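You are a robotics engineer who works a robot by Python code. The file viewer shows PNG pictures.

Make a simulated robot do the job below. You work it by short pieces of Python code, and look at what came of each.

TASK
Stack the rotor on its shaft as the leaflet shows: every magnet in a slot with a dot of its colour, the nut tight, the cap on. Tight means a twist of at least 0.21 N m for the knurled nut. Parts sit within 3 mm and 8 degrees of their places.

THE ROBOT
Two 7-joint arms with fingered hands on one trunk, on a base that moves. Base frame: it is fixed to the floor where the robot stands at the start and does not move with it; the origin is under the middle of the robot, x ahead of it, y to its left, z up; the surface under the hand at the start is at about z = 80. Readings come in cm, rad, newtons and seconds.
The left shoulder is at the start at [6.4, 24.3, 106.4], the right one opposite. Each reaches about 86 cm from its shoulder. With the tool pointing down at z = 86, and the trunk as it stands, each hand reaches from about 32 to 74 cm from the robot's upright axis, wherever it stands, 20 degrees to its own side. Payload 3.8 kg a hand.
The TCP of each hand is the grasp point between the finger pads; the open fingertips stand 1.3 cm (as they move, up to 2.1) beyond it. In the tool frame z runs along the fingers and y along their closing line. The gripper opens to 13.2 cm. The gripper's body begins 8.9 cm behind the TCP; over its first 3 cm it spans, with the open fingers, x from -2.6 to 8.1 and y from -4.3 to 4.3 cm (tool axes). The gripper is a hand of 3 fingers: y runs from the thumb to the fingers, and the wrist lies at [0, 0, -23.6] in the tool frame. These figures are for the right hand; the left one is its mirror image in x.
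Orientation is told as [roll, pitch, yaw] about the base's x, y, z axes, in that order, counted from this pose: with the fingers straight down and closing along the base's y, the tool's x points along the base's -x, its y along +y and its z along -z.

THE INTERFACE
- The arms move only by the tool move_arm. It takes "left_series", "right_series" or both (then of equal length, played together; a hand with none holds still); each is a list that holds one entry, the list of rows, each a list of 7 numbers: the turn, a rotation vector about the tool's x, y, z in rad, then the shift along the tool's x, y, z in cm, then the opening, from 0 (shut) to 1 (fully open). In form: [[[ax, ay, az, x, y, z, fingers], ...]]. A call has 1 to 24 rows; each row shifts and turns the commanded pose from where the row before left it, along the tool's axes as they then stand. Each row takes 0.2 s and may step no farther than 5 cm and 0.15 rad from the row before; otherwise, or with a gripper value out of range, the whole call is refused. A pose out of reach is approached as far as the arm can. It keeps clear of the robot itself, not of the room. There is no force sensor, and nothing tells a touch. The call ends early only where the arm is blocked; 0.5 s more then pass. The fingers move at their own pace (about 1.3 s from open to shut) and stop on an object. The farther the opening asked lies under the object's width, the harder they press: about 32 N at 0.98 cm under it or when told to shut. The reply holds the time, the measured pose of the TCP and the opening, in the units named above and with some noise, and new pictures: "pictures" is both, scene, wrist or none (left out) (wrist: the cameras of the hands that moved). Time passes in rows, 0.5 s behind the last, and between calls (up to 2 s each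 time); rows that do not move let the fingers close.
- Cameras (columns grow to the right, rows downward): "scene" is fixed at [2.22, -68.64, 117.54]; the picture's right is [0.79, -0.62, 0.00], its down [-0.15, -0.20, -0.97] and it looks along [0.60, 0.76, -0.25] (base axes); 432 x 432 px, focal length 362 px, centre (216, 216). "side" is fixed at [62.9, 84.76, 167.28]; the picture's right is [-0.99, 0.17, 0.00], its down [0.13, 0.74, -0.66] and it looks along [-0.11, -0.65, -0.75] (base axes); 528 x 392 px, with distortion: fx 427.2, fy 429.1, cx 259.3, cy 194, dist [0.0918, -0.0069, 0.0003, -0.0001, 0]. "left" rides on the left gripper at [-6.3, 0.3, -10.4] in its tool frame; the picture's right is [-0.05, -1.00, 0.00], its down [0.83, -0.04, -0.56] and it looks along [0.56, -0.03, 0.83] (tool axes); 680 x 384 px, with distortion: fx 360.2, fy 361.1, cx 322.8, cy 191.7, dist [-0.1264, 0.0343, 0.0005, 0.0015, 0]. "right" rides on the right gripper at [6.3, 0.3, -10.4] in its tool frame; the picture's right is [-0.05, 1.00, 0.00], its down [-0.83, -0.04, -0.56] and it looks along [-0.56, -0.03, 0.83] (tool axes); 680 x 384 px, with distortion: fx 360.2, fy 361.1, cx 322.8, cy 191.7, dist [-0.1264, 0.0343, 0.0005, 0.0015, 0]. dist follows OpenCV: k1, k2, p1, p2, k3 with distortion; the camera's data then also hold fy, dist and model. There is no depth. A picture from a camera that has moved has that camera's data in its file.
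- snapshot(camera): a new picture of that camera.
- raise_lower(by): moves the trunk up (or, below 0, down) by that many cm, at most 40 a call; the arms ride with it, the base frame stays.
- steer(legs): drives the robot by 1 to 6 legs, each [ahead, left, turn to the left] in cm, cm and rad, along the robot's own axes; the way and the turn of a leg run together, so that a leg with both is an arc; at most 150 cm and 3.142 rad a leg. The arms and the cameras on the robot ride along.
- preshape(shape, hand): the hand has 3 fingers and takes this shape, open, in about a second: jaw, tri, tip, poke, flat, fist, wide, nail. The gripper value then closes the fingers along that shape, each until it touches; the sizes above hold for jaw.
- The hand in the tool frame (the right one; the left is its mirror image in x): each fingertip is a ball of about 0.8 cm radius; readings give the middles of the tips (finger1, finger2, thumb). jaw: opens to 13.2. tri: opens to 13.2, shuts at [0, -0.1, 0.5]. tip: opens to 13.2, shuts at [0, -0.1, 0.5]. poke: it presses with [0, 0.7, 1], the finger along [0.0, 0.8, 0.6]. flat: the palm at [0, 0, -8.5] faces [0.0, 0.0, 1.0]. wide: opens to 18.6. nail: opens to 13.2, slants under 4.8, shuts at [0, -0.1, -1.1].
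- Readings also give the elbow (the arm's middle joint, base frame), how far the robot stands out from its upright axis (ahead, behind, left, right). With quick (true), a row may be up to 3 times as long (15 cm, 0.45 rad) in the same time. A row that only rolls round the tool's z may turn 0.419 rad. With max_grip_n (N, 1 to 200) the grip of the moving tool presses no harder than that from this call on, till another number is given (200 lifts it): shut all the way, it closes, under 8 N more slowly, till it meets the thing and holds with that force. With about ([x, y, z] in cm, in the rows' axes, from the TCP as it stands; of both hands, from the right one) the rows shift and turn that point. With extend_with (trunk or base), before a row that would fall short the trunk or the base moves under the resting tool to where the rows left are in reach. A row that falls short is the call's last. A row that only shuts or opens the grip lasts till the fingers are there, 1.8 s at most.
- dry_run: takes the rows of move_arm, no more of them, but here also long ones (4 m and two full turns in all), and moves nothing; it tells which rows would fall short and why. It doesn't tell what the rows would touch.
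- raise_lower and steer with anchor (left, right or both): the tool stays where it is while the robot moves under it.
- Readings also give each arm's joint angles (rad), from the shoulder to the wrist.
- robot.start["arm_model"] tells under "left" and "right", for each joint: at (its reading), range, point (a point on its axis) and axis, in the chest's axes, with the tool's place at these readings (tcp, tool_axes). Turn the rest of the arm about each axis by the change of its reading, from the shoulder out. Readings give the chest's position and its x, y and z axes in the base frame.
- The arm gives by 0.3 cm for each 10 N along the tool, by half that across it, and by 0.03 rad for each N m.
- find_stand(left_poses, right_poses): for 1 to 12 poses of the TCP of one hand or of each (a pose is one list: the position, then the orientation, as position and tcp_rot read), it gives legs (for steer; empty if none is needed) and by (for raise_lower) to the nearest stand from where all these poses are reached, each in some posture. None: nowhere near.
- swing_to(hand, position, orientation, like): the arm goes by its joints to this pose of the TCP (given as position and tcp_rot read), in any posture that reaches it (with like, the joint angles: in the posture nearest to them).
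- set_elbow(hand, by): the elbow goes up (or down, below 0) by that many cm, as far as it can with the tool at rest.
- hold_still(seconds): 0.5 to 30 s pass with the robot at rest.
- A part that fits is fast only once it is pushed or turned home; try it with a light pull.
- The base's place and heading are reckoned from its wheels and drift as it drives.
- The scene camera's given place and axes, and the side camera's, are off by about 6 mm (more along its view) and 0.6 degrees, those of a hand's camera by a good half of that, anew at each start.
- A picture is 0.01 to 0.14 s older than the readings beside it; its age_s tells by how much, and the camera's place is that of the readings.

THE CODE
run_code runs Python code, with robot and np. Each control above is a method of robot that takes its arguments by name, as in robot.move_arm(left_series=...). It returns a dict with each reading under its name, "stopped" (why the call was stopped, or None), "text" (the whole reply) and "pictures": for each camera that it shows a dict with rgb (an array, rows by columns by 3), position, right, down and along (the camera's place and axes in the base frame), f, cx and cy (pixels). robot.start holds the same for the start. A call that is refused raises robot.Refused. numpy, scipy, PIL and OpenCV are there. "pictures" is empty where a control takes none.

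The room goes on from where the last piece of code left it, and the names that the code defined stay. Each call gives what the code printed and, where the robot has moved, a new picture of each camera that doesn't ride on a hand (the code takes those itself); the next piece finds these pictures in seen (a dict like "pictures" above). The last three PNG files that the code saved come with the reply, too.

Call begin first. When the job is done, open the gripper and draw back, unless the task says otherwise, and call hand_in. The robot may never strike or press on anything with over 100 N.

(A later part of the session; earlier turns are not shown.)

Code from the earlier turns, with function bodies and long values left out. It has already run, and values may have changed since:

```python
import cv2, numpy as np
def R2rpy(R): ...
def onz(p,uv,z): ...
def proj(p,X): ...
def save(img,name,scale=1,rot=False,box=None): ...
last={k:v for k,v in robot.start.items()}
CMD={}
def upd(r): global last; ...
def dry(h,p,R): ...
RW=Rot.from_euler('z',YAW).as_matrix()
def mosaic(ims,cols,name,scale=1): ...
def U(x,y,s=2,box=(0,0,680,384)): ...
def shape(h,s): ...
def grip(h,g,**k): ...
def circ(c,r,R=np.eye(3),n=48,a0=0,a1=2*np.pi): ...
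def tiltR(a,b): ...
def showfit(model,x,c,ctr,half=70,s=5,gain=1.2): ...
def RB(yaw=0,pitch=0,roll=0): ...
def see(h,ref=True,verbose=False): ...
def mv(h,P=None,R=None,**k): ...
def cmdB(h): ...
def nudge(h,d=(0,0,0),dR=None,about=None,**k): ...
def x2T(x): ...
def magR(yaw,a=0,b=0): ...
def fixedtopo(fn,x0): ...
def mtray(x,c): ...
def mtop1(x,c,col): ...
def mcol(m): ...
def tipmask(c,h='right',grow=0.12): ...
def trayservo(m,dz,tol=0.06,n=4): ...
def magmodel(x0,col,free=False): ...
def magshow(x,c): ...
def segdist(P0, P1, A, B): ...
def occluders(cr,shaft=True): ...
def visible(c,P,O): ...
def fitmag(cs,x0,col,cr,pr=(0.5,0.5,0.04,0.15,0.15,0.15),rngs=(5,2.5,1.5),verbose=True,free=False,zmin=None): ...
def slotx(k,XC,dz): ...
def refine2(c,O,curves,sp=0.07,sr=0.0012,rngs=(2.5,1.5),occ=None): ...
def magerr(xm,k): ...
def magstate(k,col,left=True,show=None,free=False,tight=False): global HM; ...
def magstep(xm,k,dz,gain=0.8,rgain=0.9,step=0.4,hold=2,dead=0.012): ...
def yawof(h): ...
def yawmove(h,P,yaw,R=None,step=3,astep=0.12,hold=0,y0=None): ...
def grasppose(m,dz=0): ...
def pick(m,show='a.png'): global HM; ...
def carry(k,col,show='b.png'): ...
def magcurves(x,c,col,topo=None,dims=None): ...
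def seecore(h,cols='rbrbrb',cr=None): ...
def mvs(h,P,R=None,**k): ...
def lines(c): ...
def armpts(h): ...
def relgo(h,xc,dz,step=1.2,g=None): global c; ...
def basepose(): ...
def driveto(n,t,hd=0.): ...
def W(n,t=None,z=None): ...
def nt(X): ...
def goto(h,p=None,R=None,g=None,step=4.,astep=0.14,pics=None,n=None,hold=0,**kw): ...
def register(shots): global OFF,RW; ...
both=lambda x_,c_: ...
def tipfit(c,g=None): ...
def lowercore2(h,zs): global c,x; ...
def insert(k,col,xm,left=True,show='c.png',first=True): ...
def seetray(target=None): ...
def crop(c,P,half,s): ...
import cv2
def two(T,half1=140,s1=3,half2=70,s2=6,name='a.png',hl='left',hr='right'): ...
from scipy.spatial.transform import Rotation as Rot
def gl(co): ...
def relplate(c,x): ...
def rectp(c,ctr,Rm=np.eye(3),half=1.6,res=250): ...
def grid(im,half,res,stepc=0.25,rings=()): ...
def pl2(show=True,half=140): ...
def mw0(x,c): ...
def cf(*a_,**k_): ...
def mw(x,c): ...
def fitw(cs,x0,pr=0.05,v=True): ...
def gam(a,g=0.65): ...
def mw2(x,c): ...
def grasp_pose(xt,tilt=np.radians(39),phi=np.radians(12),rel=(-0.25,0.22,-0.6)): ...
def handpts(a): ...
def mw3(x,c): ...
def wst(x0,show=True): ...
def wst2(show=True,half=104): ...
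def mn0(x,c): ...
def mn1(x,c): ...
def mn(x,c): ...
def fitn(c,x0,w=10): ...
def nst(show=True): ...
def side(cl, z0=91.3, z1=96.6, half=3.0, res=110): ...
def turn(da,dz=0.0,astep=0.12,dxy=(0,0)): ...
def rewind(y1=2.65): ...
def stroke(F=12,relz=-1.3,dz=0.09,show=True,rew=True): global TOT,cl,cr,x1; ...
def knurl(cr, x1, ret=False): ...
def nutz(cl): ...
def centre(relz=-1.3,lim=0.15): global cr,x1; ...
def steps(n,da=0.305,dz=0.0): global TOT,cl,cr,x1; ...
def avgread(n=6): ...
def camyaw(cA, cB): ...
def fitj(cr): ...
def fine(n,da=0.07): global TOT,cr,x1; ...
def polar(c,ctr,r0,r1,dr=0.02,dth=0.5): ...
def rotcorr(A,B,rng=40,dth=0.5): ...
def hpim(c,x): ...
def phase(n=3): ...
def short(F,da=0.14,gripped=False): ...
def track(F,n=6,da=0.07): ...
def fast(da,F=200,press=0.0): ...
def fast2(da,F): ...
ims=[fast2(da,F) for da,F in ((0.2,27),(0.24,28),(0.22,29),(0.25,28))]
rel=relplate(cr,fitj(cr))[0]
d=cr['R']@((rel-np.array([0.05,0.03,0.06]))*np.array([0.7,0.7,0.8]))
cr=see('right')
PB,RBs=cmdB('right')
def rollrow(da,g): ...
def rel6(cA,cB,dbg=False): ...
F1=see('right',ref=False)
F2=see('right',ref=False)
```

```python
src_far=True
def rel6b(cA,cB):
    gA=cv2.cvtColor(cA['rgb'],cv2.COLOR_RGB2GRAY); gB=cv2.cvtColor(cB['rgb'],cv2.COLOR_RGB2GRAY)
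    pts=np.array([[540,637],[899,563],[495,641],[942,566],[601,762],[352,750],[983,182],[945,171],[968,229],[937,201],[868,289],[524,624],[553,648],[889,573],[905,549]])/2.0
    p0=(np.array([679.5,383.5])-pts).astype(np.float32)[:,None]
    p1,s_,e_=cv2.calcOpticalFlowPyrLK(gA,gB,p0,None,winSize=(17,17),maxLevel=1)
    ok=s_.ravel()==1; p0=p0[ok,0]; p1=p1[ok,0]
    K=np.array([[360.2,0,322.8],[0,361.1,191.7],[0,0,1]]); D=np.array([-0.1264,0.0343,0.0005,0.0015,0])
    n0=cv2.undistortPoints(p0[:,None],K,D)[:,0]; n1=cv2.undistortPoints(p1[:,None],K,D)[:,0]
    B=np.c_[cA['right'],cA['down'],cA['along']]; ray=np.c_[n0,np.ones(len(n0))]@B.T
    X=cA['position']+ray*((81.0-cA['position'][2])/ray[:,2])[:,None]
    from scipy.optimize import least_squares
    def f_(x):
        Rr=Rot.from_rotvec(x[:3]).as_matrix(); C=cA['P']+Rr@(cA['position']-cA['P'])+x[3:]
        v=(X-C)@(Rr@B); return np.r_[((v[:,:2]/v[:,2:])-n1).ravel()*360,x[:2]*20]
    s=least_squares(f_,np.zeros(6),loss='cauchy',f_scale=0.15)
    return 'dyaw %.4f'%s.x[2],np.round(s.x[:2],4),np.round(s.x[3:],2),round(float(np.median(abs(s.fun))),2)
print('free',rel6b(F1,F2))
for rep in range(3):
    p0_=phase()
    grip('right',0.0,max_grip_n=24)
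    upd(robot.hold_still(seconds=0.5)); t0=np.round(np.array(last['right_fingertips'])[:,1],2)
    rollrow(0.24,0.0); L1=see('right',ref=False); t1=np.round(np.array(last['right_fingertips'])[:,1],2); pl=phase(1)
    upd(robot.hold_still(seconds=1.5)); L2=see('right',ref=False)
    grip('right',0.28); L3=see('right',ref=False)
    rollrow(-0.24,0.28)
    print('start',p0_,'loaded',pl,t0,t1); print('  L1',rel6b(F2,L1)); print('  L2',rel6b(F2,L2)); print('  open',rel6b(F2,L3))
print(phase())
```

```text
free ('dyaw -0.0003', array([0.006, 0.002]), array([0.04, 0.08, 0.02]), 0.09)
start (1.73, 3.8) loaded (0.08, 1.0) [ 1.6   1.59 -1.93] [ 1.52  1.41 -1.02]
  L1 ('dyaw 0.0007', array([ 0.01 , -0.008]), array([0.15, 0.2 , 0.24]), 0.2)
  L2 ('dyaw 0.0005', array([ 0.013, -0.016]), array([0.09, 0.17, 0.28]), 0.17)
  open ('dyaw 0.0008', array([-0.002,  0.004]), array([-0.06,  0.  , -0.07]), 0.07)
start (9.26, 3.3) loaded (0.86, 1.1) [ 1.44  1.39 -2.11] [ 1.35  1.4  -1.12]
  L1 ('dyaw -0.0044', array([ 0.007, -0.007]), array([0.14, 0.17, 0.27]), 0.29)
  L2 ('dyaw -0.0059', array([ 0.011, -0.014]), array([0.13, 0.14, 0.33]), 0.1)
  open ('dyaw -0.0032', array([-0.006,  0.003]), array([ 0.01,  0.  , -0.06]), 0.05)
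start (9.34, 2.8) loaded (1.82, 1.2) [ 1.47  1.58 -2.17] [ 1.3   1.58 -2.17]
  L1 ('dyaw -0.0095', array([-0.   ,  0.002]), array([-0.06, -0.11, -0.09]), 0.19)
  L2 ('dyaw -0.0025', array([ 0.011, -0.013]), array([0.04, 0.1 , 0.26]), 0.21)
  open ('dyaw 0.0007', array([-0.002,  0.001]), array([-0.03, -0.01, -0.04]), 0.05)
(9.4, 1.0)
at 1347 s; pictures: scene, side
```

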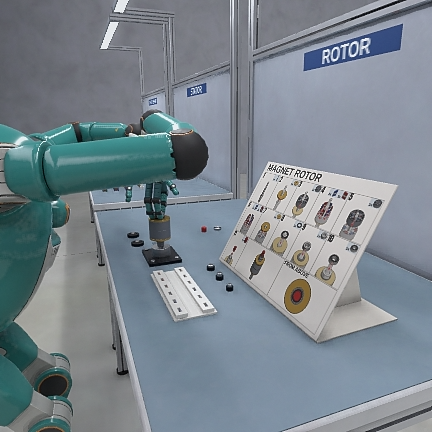

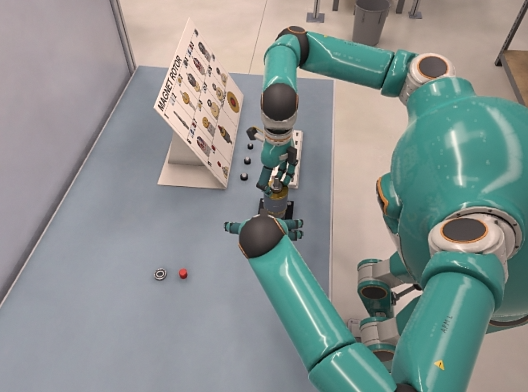

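```python
nudge('right',[0,0,1.0],step=0.4)
turn(0.88,astep=0.12)
grip('right',0.58)
P_,R_=cmdB('right')
mv('right',[P_[0],P_[1],91.0],R_,step=0.5)
z_free=last['right_position'][2]-CMD['right'][0][2]; print('free offset',round(z_free,2))
grip('right',0.0,max_grip_n=15)
upd(robot.hold_still(seconds=0.5)); print(last['right_width'],round(last['right_position'][2]-CMD['right'][0][2],2))
def downrows(n,dz):
    upd(robot.move_arm(right_series=[[[0,0,0,0,0,dz,0.0]]*n]))
    P_,R_=CMD['right']; CMD['right']=(P_+R_[:,2]*n*dz,R_)
    print(last['stopped'],'give %.2f'%(last['right_position'][2]-CMD['right'][0][2]-z_free),'z',last['right_position'][2],last['right_fingertips'])
downrows(3,0.3); downrows(3,0.3)
for i_ in range(2):
    upd(robot.hold_still(seconds=1.0)); print('give %.2f'%(last['right_position'][2]-CMD['right'][0][2]-z_free))
```

```text
free offset 0.38
5.12 0.38
None give 0.54 z 91.02 [[1.18, 3.45, 0.5], [-1.24, 3.44, 0.43], [-0.03, -3.44, 0.36]]
None give 0.78 z 90.36 [[1.18, 3.45, 0.5], [-1.24, 3.44, 0.43], [-0.03, -3.44, 0.36]]
give 0.77
give 0.77
at 1358 s; pictures: scene, side
```

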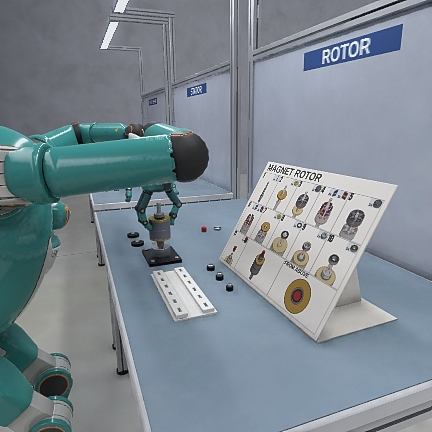

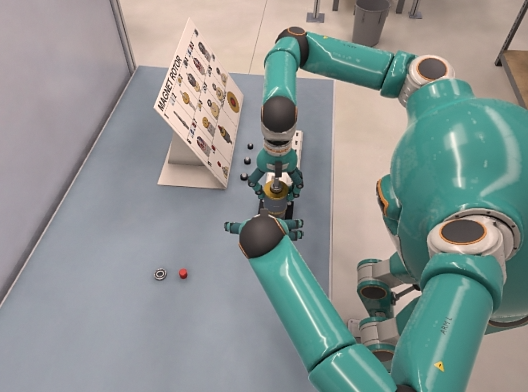

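```python
downrows(2,-0.37)
grip('right',0.58)
P_,R_=cmdB('right')
mv('right',[P_[0],P_[1],93.8],R_,step=0.6)
grip('right',0.28)
for i_ in range(2):
    cr=see('right'); rel=relplate(cr,fitj(cr))[0]; print(rel,cr['P'])
    d=cr['R']@((rel-np.array([0.03,0.05,0.02]))*np.array([0.6,0.6,0.85])); nudge('right',d,step=0.2)
cr=see('right'); print(relplate(cr,fitj(cr))[0],cr['P'])
PB,RBs=cmdB('right')
p0=phase(); grip('right',0.0,max_grip_n=22); out=[]
for i_ in range(4):
    if i_: turn(0.07,0,astep=0.15)
    p_=phase(1); out.append(p_[0]); print(i_,p_,np.round(np.array(last['right_fingertips'])[:,1],2),last['right_position'][2])
im=side(see('left'),91.0,95.2,4.0,110)
print(p0,np.round(np.unwrap(np.r_[p0[0],out],period=10),1)); mosaic([im],1,'a.png')
```

```text
None give -0.04 z 90.28 [[1.18, 3.45, 0.5], [-1.24, 3.44, 0.43], [-0.03, -3.44, 0.36]]
[ 0.023 -0.028  1.159] [40.805 30.636 94.238]
[0.076 0.111 0.139] [40.977 30.554 93.283]
[0.072 0.093 0.117] [40.961 30.538 93.263]
0 (0.2, 4.8) [ 1.72  1.79 -2.55] 93.21
DEV right [ 0.379 -0.089  0.779] 0.025
1 (7.49, 3.5) [ 1.36  1.36 -1.44] 93.51
DEV right [ 0.153 -0.168  1.109] 0.022
2 (9.82, 6.7) [ 1.18  1.33 -1.36] 93.84
DEV right [ 0.065 -0.017  1.049] 0.017
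3 (3.5, 3.5) [ 1.18  1.29 -1.36] 93.78
(0.26, 3.1) [ 0.3  0.2 -2.5 -0.2  3.5]
at 1369 s; pictures: scene, side, a.png
```

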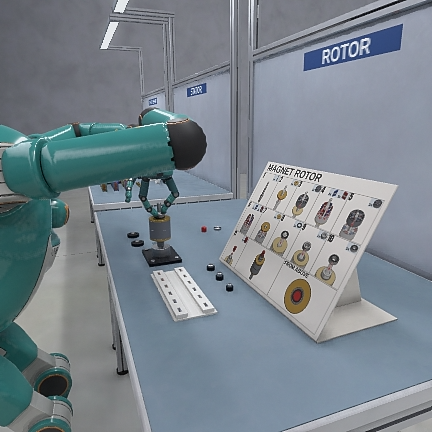

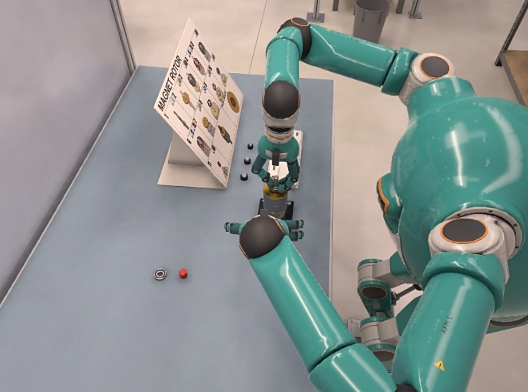

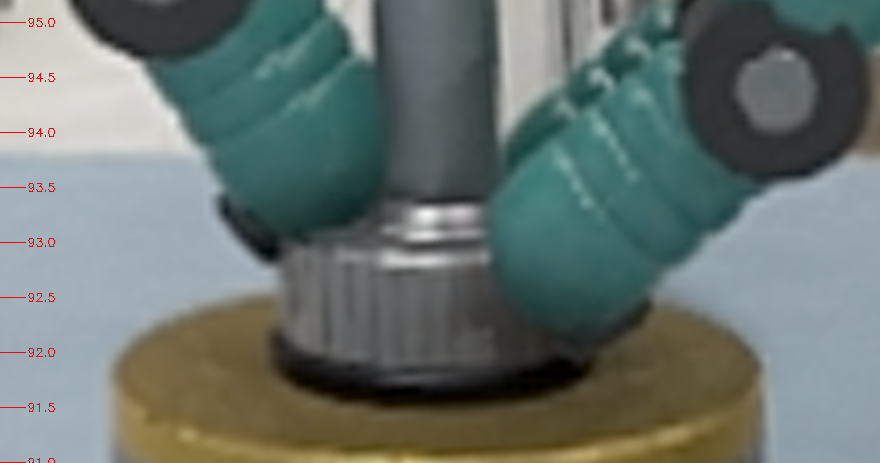

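```python
nudge('right',[0,0,0.8],step=0.4)
grip('right',0.3)
mv('right',PB+[0,0,5.0],RBs,step=1.0)
shape('right','nail'); grip('right',0.27,max_grip_n=200)
mv('right',PB+[0,0,-0.5],RBs,step=0.8)
for i_ in range(2):
    cr=see('right'); rel=relplate(cr,fitj(cr))[0]; print(rel,cr['P'])
    d=cr['R']@((rel-np.array([0.03,-0.03,-1.3]))*np.array([0.6,0.6,0.85])); nudge('right',d,step=0.2)
cr=see('right'); print(relplate(cr,fitj(cr))[0],cr['P'])
PB,RBs=cmdB('right')
p0=phase(); grip('right',0.0,max_grip_n=24); out=[]
for i_ in range(6):
    if i_: turn(0.07,0,astep=0.15)
    p_=phase(1); out.append(p_[0]); print(i_,p_,np.round(np.array(last['right_fingertips'])[:,1],2),last['right_position'][2])
im=side(see('left'),91.0,95.2,4.0,110)
print(p0,np.round(np.unwrap(np.r_[p0[0],out],period=10),1)); mosaic([im],1,'a.png')
```

```text
[-0.032  0.033 -0.497] [40.981 30.539 92.557]
[-0.018  0.038 -1.121] [40.985 30.569 91.87 ]
[ 0.147 -0.005 -1.296] [40.874 30.726 91.725]
0 (2.23, 5.9) [ 1.72  1.52 -2.17] 91.87
1 (3.12, 6.4) [ 1.62  1.52 -2.11] 91.75
2 (4.25, 5.7) [ 1.62  1.52 -2.11] 91.75
3 (4.63, 4.7) [ 1.62  1.52 -2.11] 91.85
4 (4.63, 6.0) [ 1.51  1.68 -2.11] 91.85
5 (4.33, 3.4) [ 1.51  1.68 -2.11] 91.84
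(2.11, 7.2) [2.1 2.2 3.1 4.2 4.6 4.6 4.3]
at 1383 s; pictures: scene, side, a.png
```

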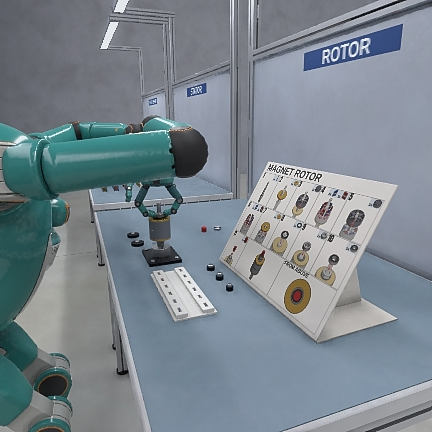

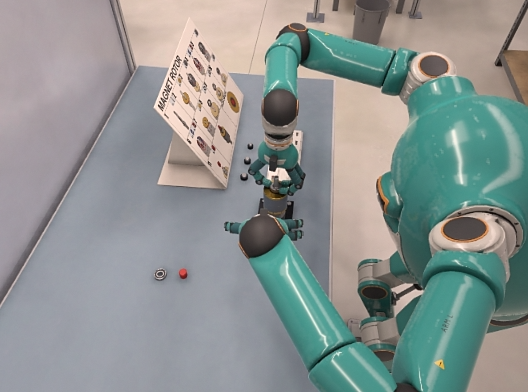

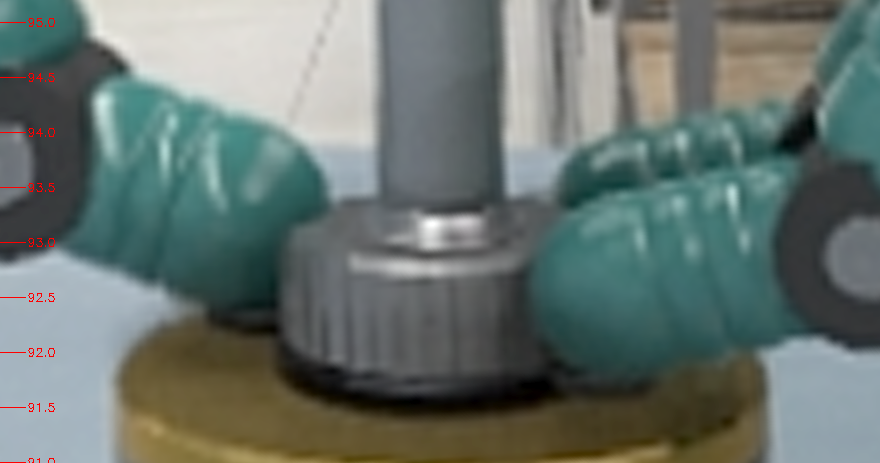

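```python
grip('right',0.27)
mv('right',PB+[0,0,0.1],RBs,astep=0.12)
cr=see('right'); rel=relplate(cr,fitj(cr))[0]; print(rel)
d=cr['R']@((rel-np.array([0.08,-0.03,-1.2]))*np.array([0.5,0.5,0.5])); nudge('right',d,step=0.2)
p0=phase(); grip('right',0.0,max_grip_n=30); out=[]
for i_ in range(6):
    if i_: turn(0.07,0,astep=0.15)
    p_=phase(1); out.append(p_[0]); print(i_,p_,np.round(np.array(last['right_fingertips'])[:,1],2),last['right_position'][2])
im=side(see('left'),91.0,95.2,4.0,110)
print(p0,np.round(np.unwrap(np.r_[p0[0],out],period=10),1))
grip('right',0.28); print(phase())
nudge('right',[0,0,6],step=1.0)
cl=see('left'); im2=side(cl,91.0,95.2,4.0,110)
mosaic([im,im2],2,'a.png')
```

```text
[ 0.065 -0.013 -1.188]
0 (3.65, 5.7) [ 1.7   1.54 -2.07] 91.91
1 (5.07, 5.1) [ 1.7   1.54 -2.11] 91.83
2 (5.67, 6.6) [ 1.66  1.54 -2.11] 91.84
3 (6.34, 5.0) [ 1.66  1.74 -2.04] 91.95
4 (9.48, 4.6) [ 1.66  1.74 -2.04] 91.95
5 (2.73, 3.9) [ 1.66  1.74 -2.04] 91.95
(3.4, 7.0) [ 3.4  3.6  5.1  5.7  6.3  9.5 12.7]
(1.56, 4.9)
at 1393 s; pictures: scene, side, a.png
```

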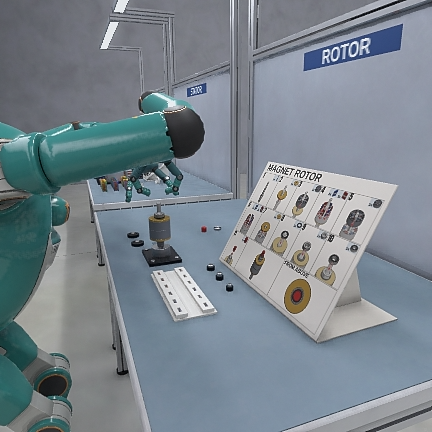

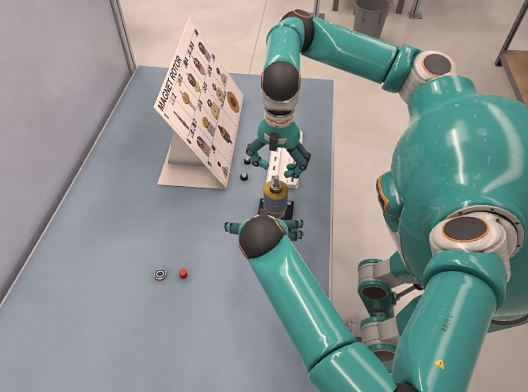

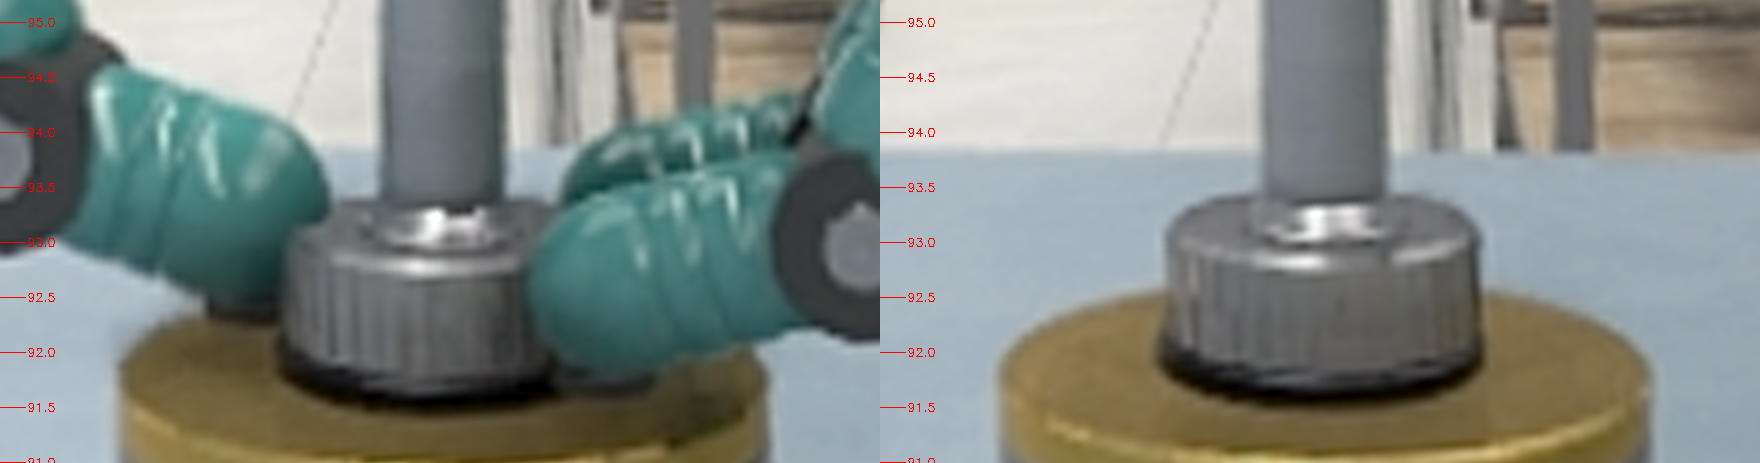

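```python
def q7(): return last['right_joint angles'][6]
def springback(F,gopen,da=0.2):
    grip('right',0.0,max_grip_n=F); upd(robot.hold_still(seconds=0.5))
    qa=np.array(last['right_joint angles'])
    upd(robot.move_arm(right_series=[[[0,0,da/2,0,0,0,0.0]]*2]))
    P_,R_=CMD['right']; CMD['right']=(P_,R_@Rot.from_rotvec([0,0,da]).as_matrix())
    ql=np.array(last['right_joint angles']); cL=see('right',ref=False); pl=phase(1); tp_=np.round(np.array(last['right_fingertips'])[:,1],2)
    grip('right',gopen); qo=np.array(last['right_joint angles']); cO=see('right',ref=False)
    rollrow(-da,gopen)
    print('F',F,'q7 back %.3f'%(qo-ql)[6],np.round(qo-ql,3)[:6],'cam',camyaw(cL,cO)[0],'loaded phase',pl,tp_)
shape('right','jaw'); grip('right',0.58,max_grip_n=200)
mv('right',[PB[0],PB[1],95],RBs,step=1.0,astep=0.12)
mv('right',[PB[0],PB[1],90.4],RBs,step=0.8)
for i_ in range(4): springback(10,0.58)
mv('right',[PB[0],PB[1],98],RBs,step=1.0)
```

```text
F 10 q7 back 0.010 [-0.002  0.006  0.     0.007  0.002  0.   ] cam [-0.009 -0.108 -0.225] loaded phase (2.07, 5.1) [ 3.43  3.23 -3.61]
F 10 q7 back 0.009 [-0.002  0.004  0.     0.002  0.    -0.002] cam [-0.011  0.037 -0.266] loaded phase (2.12, 4.5) [ 3.4   3.2  -3.58]
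F 10 q7 back 0.007 [-0.001  0.002  0.     0.002  0.    -0.002] cam [-0.008 -0.011 -0.256] loaded phase (2.1, 4.2) [ 3.37  3.23 -3.59]
F 10 q7 back 0.005 [ 0.     0.     0.     0.     0.    -0.002] cam [-0.007 -0.066 -0.167] loaded phase (2.22, 5.5) [ 3.42  3.19 -3.47]
at 1419 s; pictures: scene, side
```

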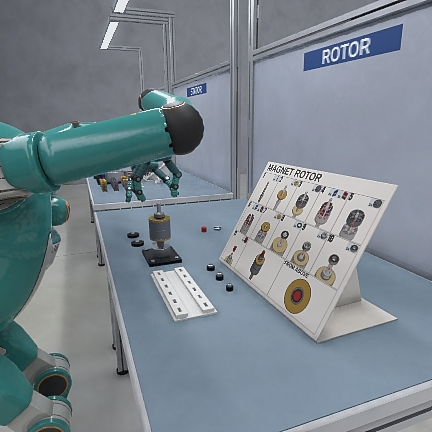

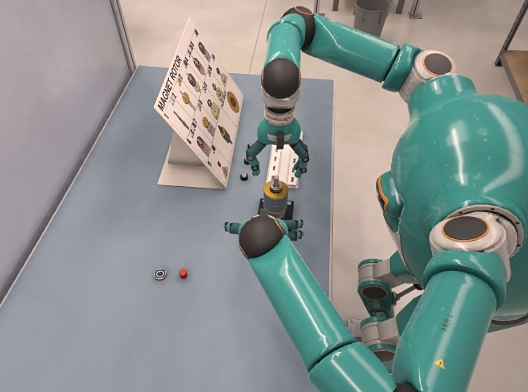

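```python
shape('right','nail'); grip('right',0.27,max_grip_n=200)
mv('right',PB+[0,0,0.7],RBs,step=0.8)
for i_ in range(2):
    cr=see('right'); rel=relplate(cr,fitj(cr))[0]; print(rel,cr['P'])
    d=cr['R']@((rel-np.array([0.06,-0.03,-1.2]))*np.array([0.6,0.6,0.85])); nudge('right',d,step=0.2)
cr=see('right'); print(relplate(cr,fitj(cr))[0],phase())
for da in (0.2,0.28,0.24,0.28):
    springback(30,0.27,da); print('   released',phase())
```

```text
[ 0.065 -0.083 -0.651] [40.739 30.653 92.416]
[ 0.078 -0.052 -1.115] [40.79  30.68  91.919]
[ 0.078 -0.066 -1.109] (1.6, 4.9)
F 30 q7 back 0.007 [ 0.     0.     0.    -0.001 -0.001  0.002] cam [-0.011  0.147  0.07 ] loaded phase (8.16, 7.0) [ 1.53  1.62 -2.12]
   released (6.98, 5.3)
F 30 q7 back 0.005 [ 0.    -0.002  0.     0.    -0.002  0.002] cam [-0.006  0.028  0.111] loaded phase (3.06, 5.3) [ 1.55  1.68 -2.02]
   released (2.02, 5.5)
F 30 q7 back 0.007 [ 0.     0.    -0.002  0.     0.     0.002] cam [-0.007  0.02  -0.   ] loaded phase (3.05, 5.5) [ 1.66  1.68 -2.02]
   released (1.63, 5.7)
F 30 q7 back 0.007 [ 0.    -0.002 -0.002 -0.002 -0.002  0.002] cam [-0.009  0.055  0.17 ] loaded phase (7.3, 4.7) [ 1.54  1.66 -2.09]
   released (6.04, 5.7)
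at 1444 s; pictures: scene, side
```

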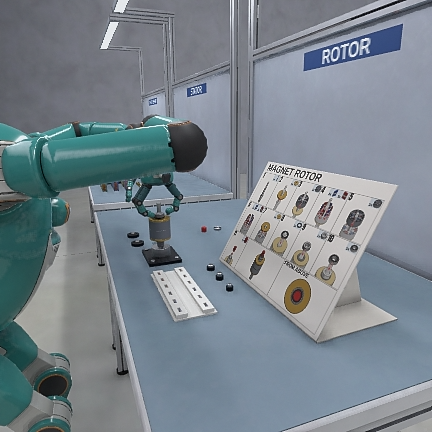

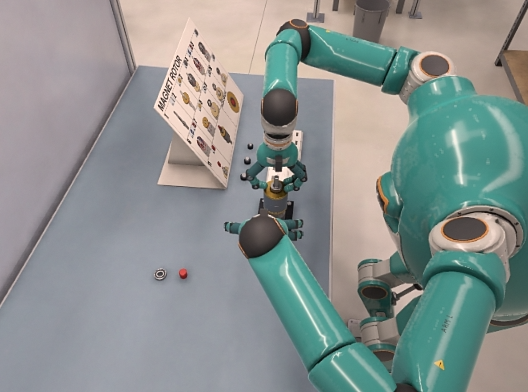

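```python
p0=phase(); grip('right',0.0,max_grip_n=30); out=[]
for i_ in range(8):
    if i_: turn(0.07,0,astep=0.15)
    p_=phase(1); out.append(p_[0]); print(i_,p_,'lag %.3f'%(last['right_tcp_rot'][2]-R2rpy(CMD['right'][1])[2]),np.round(np.array(last['right_fingertips'])[:,1],2),last['right_position'][2])
print(p0,np.round(np.unwrap(np.r_[p0[0],out],period=10),1))
ql=q7(); cL=see('right',ref=False); grip('right',0.27); print('q7 back %.3f'%(q7()-ql),camyaw(cL,see('right',ref=False)),phase())
```

```text
0 (6.07, 3.9) lag -0.017 [ 1.69  1.73 -2.02] 91.96
1 (8.24, 6.5) lag -0.005 [ 1.73  1.73 -2.02] 91.97
2 (1.14, 5.8) lag 0.004 [ 1.73  1.73 -2.02] 91.97
3 (5.01, 8.0) lag -0.001 [ 1.73  1.73 -2.02] 91.96
4 (8.78, 4.8) lag -0.001 [ 1.65  1.73 -2.02] 91.97
5 (8.73, 3.4) lag -0.005 [ 1.67  1.73 -2.02] 92.04
6 (8.85, 3.4) lag -0.007 [ 1.67  1.78 -2.02] 92.04
7 (1.68, 2.5) lag 0.004 [ 1.67  1.78 -2.02] 92.05
(6.15, 5.0) [ 6.2  6.1  8.2 11.1 15.  18.8 18.7 18.8 21.7]
q7 back 0.012 (array([-0.013,  0.037,  0.201]), 52, 0.809) (9.57, 1.8)
at 1451 s; pictures: scene, side
```

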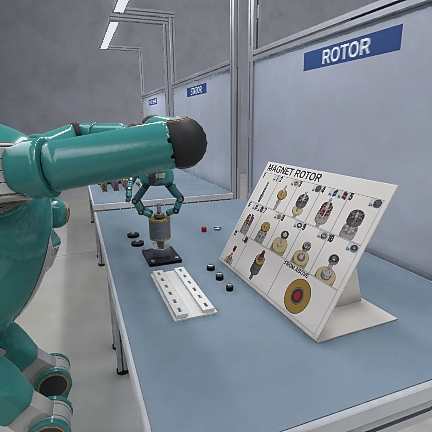

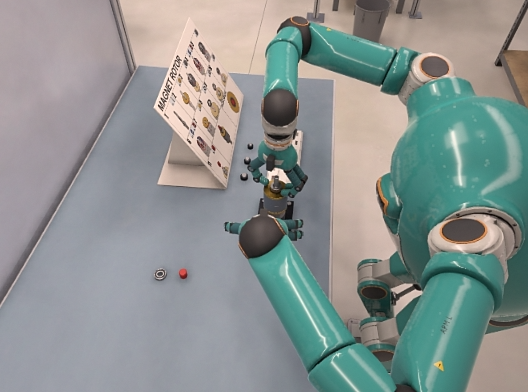

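```python
nudge('right',[0,0,8],step=1.2)
shape('right','jaw'); grip('right',1.0,max_grip_n=200)
mvs('right',[47,24,104],RB(1.1,-0.3))
mvs('left',[52,52,98],RB(1.3,0.2))
grip('left',0.34,max_grip_n=200)
for yaw in (0,0.4,-0.4): print(yaw,dry('left',W(np.array([65.4,50.4,79.9])),RW@RB(yaw))['text'][:250])
yawmove('left',[63.5,50.4,89],0.0)
cla=see('left')
print(dry('right',W(np.array([57,40,87.])),RW@RB(0.9,-0.68))['text'][:200])
save(gam(cla['rgb'],.8),'a.png',2.7,rot=True)
```

```text
0 every row is in reach
left fingertips at the last pose, as now bent (base frame): [[79.0, 31.5, 81.4], [76.7, 32.2, 81.3], [76.1, 26.3, 81.3]]
0.4 every row is in reach
left fingertips at the last pose, as now bent (base frame): [[77.9, 32.1, 81.4], [75.5, 31.9, 81.3], [77.3, 26.2, 81.3]]
-0.4 every row is in reach
left fingertips at the last pose, as now bent (base frame): [[79.7, 30.6, 81.4], [77.9, 32.1, 81.3], [75.1, 26.9, 81.3]]
every row is in reach
right fingertips at the last pose, as now bent (base frame): [[61.3, 27.1, 86.1], [62.8, 28.1, 87.7], [70.3, 15.2, 87.1]]
at 1462 s; pictures: scene, side, a.png
```

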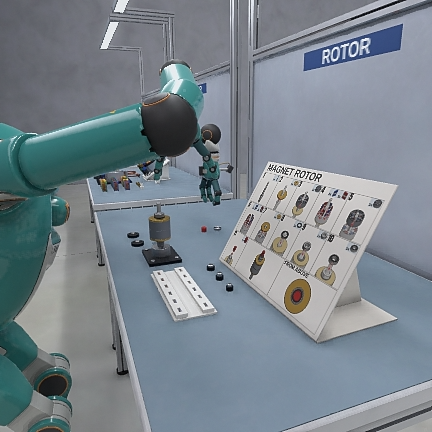

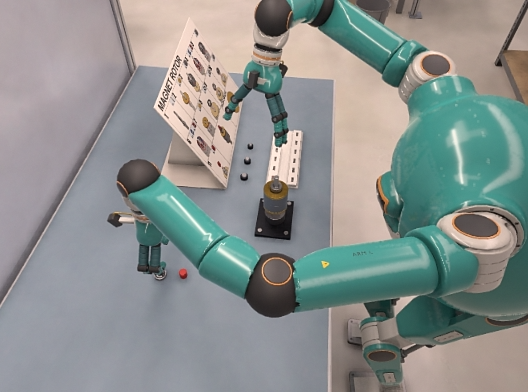

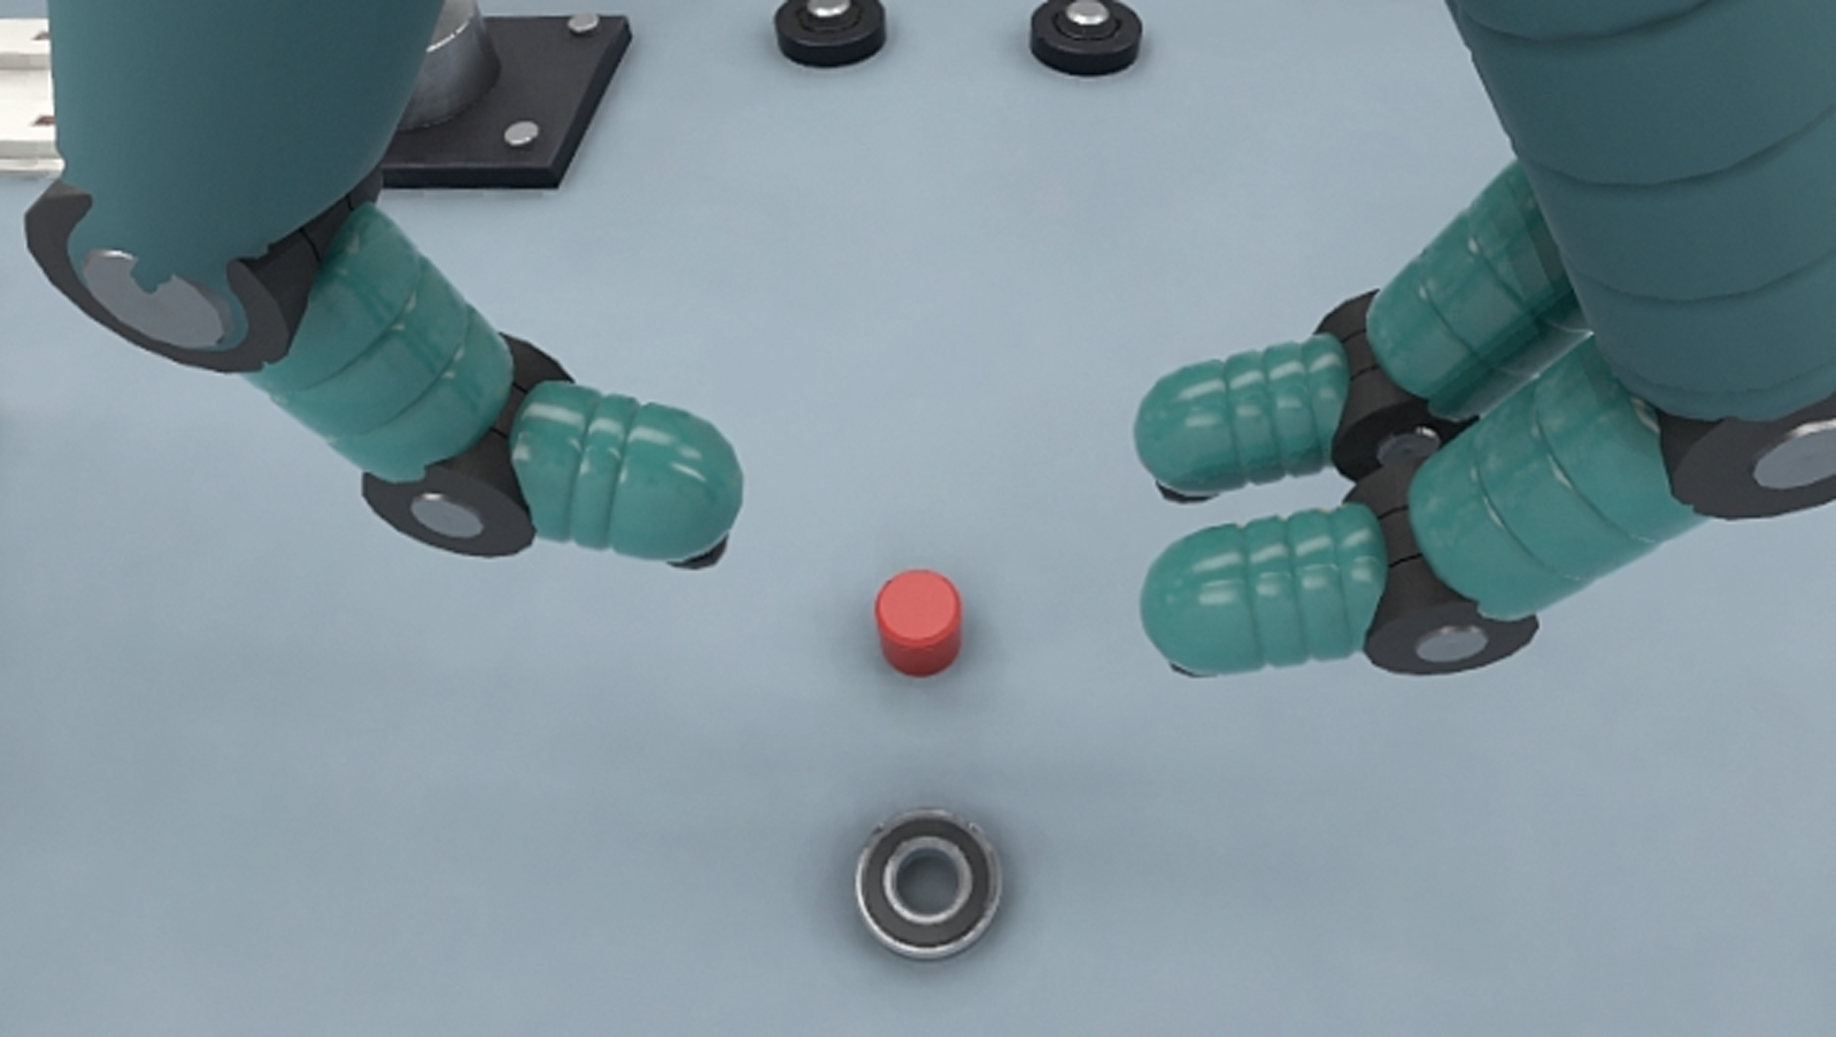

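```python
mvs('right',[56,35,100],RB(1.15,-0.6))
mvs('right',[60,40,86.5],RB(1.2,-0.68))
cr=see('right')
pb=onz(cla,U(928,882,2.7),80.95); pc=onz(cla,U(918,606,2.7),81.9); print(pb,pc)
mvs('left',[pb[0],pb[1],85],RB(0.0))
clb=see('left')
xbr=cf(mn0,np.array([pb[0],pb[1],80.95,1.42,0.8]),[cla,clb,cr],rngs=(6,3,2))
xcp=cf(mn0,np.array([pc[0],pc[1],81.9,0.85,1.8]),[cla,clb,cr],rngs=(6,3,2))
ims=[showfit(mn0,xbr,cr,xbr[:3],half=35,s=9),showfit(mn0,xbr,clb,xbr[:3],half=63,s=5),showfit(mn0,xcp,cr,xcp[:3]-[0,0,.9],half=35,s=9),showfit(mn0,xcp,clb,xcp[:3],half=63,s=5)]
mosaic([gam(i_,.8) for i_ in ims],2,'a.png')
```

```text
[65.644 49.965 80.95 ] [60.39  49.394 81.9  ]
fit [65.555 49.902 80.748  1.2    0.798] n 177 mad 0.26
fit [60.261 49.357 81.635  0.887  1.586] n 185 mad 0.21
at 1465 s; pictures: scene, side, a.png
```

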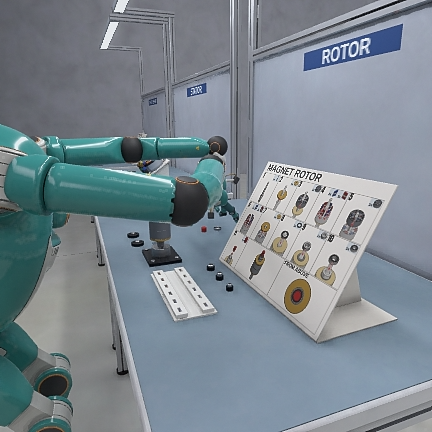

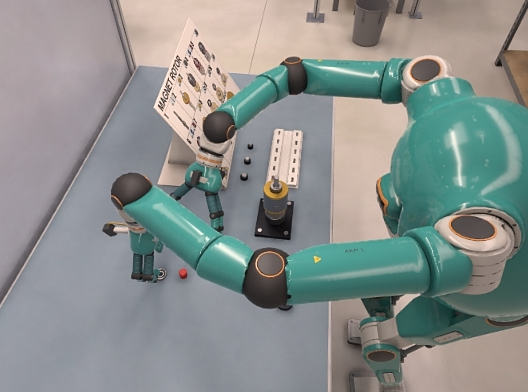

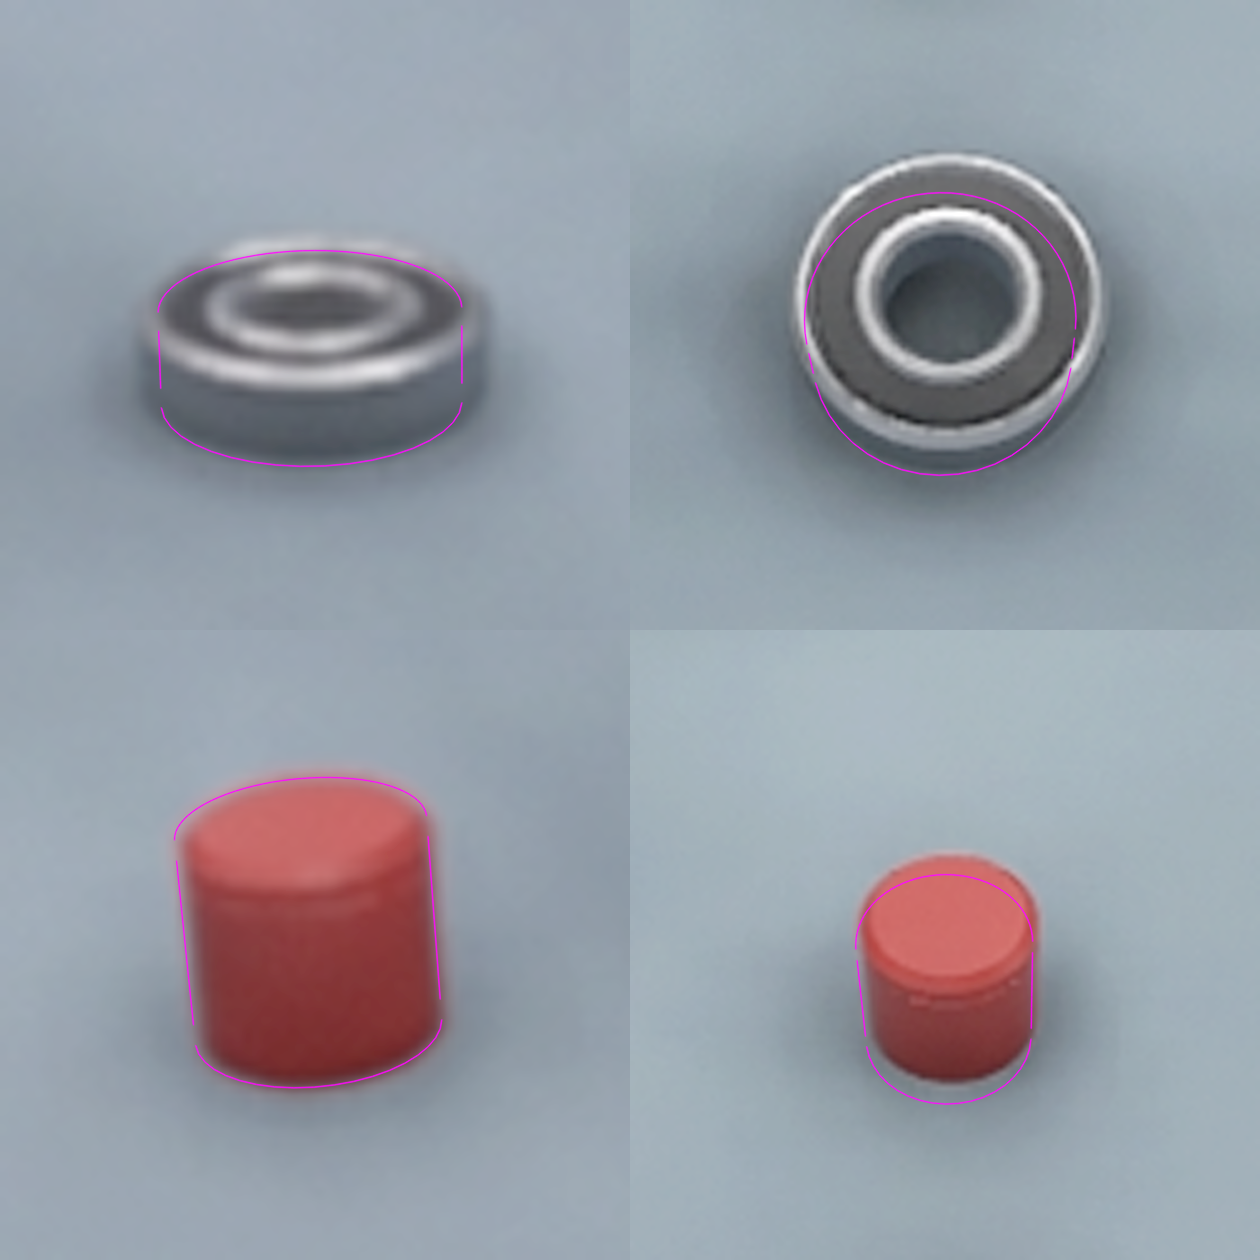

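```python
q_=onz(clb,proj(clb,xbr[:3])+np.array([-2.0,3.5]),80.88)
xq=cf(mn1,np.array([q_[0],q_[1],80.88,1.25,0.83]),[clb],rngs=(3,2,1.5),prior=lambda x:np.array([(x[2]-80.88)*100]))
RB1,RB2=xq[3],xq[4]
def mbr(x,c):
    Rt=tiltR(x[3],x[4]); return [circ(x[:3],RB1,Rt,n=50),circ(x[:3],RB2,Rt,n=36)]
def fitb(c,x0,w=10,rngs=(3,2,1.5)):
    x0=np.array(x0,float); return cf(mbr,x0,[c],rngs=rngs,verbose=False,prior=lambda x:(x[3:5]-x0[3:5])*w)
x1=fitb(clb,np.r_[xq[:3],0,0],100); rel=relplate(clb,x1)[0]; print(rel)
a0=showfit(mbr,x1,clb,x1[:3],half=63,s=5)
grip('left',0.28)
nudge('left',clb['R']@((rel-np.array([0,0.05,0.3]))*np.array([0.8,0.8,1])),step=0.5)
cl=see('left',ref=False); x1=fitb(cl,np.r_[cl['P']+cl['R']@np.array([0,0.05,0.3]),0,0],100,rngs=(6,3,2)); rel=relplate(cl,x1)[0]; print(x1,rel)
cr=see('right',ref=False)
mosaic([gam(a0,.8),gam(showfit(mbr,x1,cl,x1[:3],half=105,s=3),.8),gam(crop(cr,x1[:3],63,5)[::-1,::-1],.8)],3,'a.png')
```

```text
fit [65.384 49.967 80.88   1.253  0.811] n 81 mad 0.07
[0.226 0.012 4.585]
[65.442 49.9   80.827  0.     0.   ] [0.054 0.081 0.176]
at 1468 s; pictures: scene, side, a.png
```

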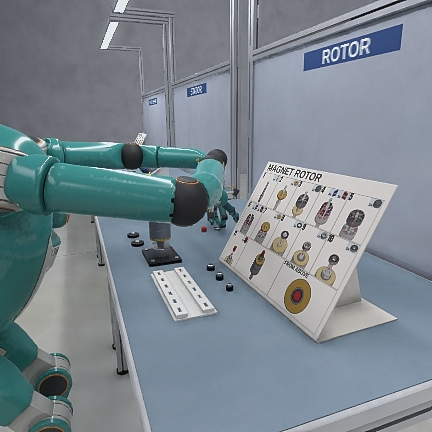

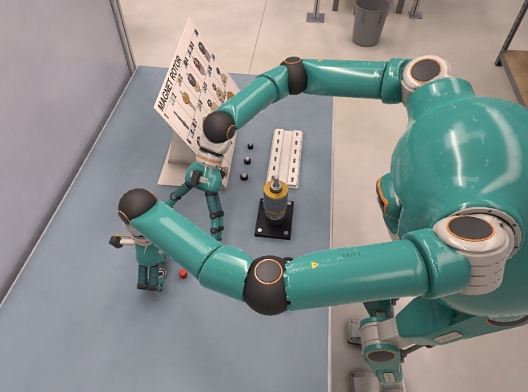

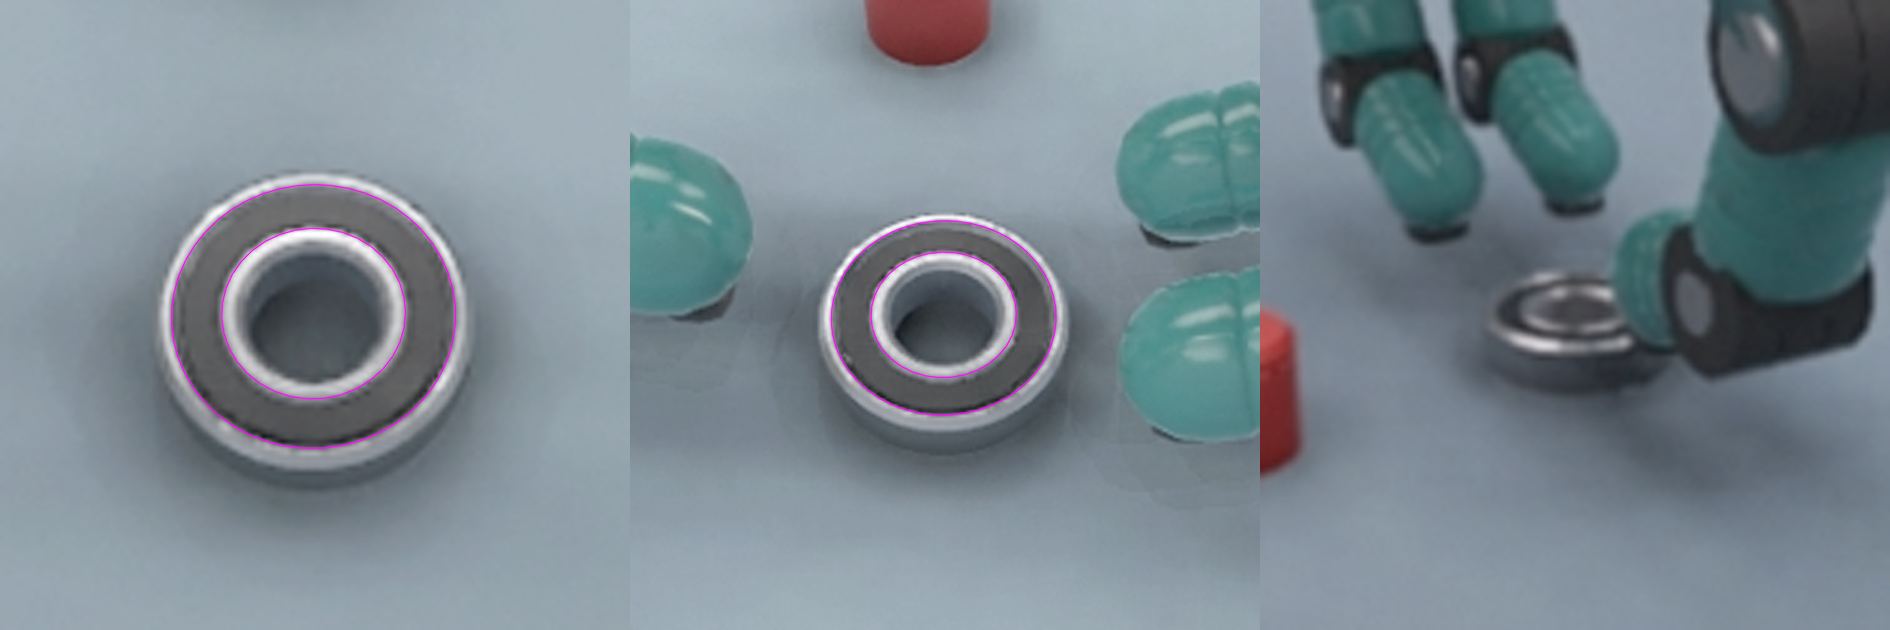

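```python
def bst(z,w=100):
    global cl,x1
    cl=see('left',ref=False); x1=fitb(cl,np.r_[cl['P']+cl['R']@np.array([0,0.03,z]),0,0],w,rngs=(6,3,2)); r_=relplate(cl,x1)
    print(r_,np.round(cl['P'],2),'cmd z %.2f'%cmdB('left')[0][2],last['left_width']); return r_[0]
nudge('left',cl['R']@np.array([0.03,0.02,1.05]),step=0.3)
rel=bst(-0.9)
for i_ in range(3):
    nudge('left',[0,0,-0.12],step=0.12); r2=bst(rel[2]-0.1)
    done=r2[2]>rel[2]-0.05; rel=r2
    if done or rel[2]<-1.12: break
grip('left',0.0,max_grip_n=6); upd(robot.hold_still(seconds=0.6)); rel=bst(rel[2],10)
nudge('left',[0,0,0.9],step=0.25)
for i_ in range(2):
    upd(robot.hold_still(seconds=1.5)); rel=bst(rel[2],5)
cr=see('right',ref=False)
mosaic([gam(showfit(mbr,x1,cl,x1[:3],half=105,s=4),.8),gam(crop(cr,x1[:3],60,7)[::-1,::-1],.8)],2,'a.png')
```

```text
(array([ 0.045,  0.053, -0.883]), array([-0.005, -0.002, -1.   ])) [65.53 50.   79.94] cmd z 79.66 3.54
(array([ 0.03 ,  0.082, -0.976]), array([-0.005, -0.002, -1.   ])) [65.49 50.   79.81] cmd z 79.54 3.54
(array([ 0.028,  0.084, -1.092]), array([-0.005, -0.002, -1.   ])) [65.49 49.91 79.72] cmd z 79.42 3.54
(array([ 0.032,  0.083, -1.106]), array([-0.005, -0.002, -1.   ])) [65.49 49.92 79.7 ] cmd z 79.30 3.54
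(array([ 0.049,  0.027, -1.147]), array([-0.012, -0.003, -1.   ])) [65.59 50.   79.67] cmd z 79.30 2.01
(array([ 0.046, -0.01 , -1.096]), array([-0.007, -0.029, -1.   ])) [65.54 49.94 80.45] cmd z 80.20 1.91
(array([ 0.046, -0.01 , -1.095]), array([-0.007, -0.028, -1.   ])) [65.54 49.94 80.45] cmd z 80.20 1.91
at 1477 s; pictures: scene, side, a.png
```

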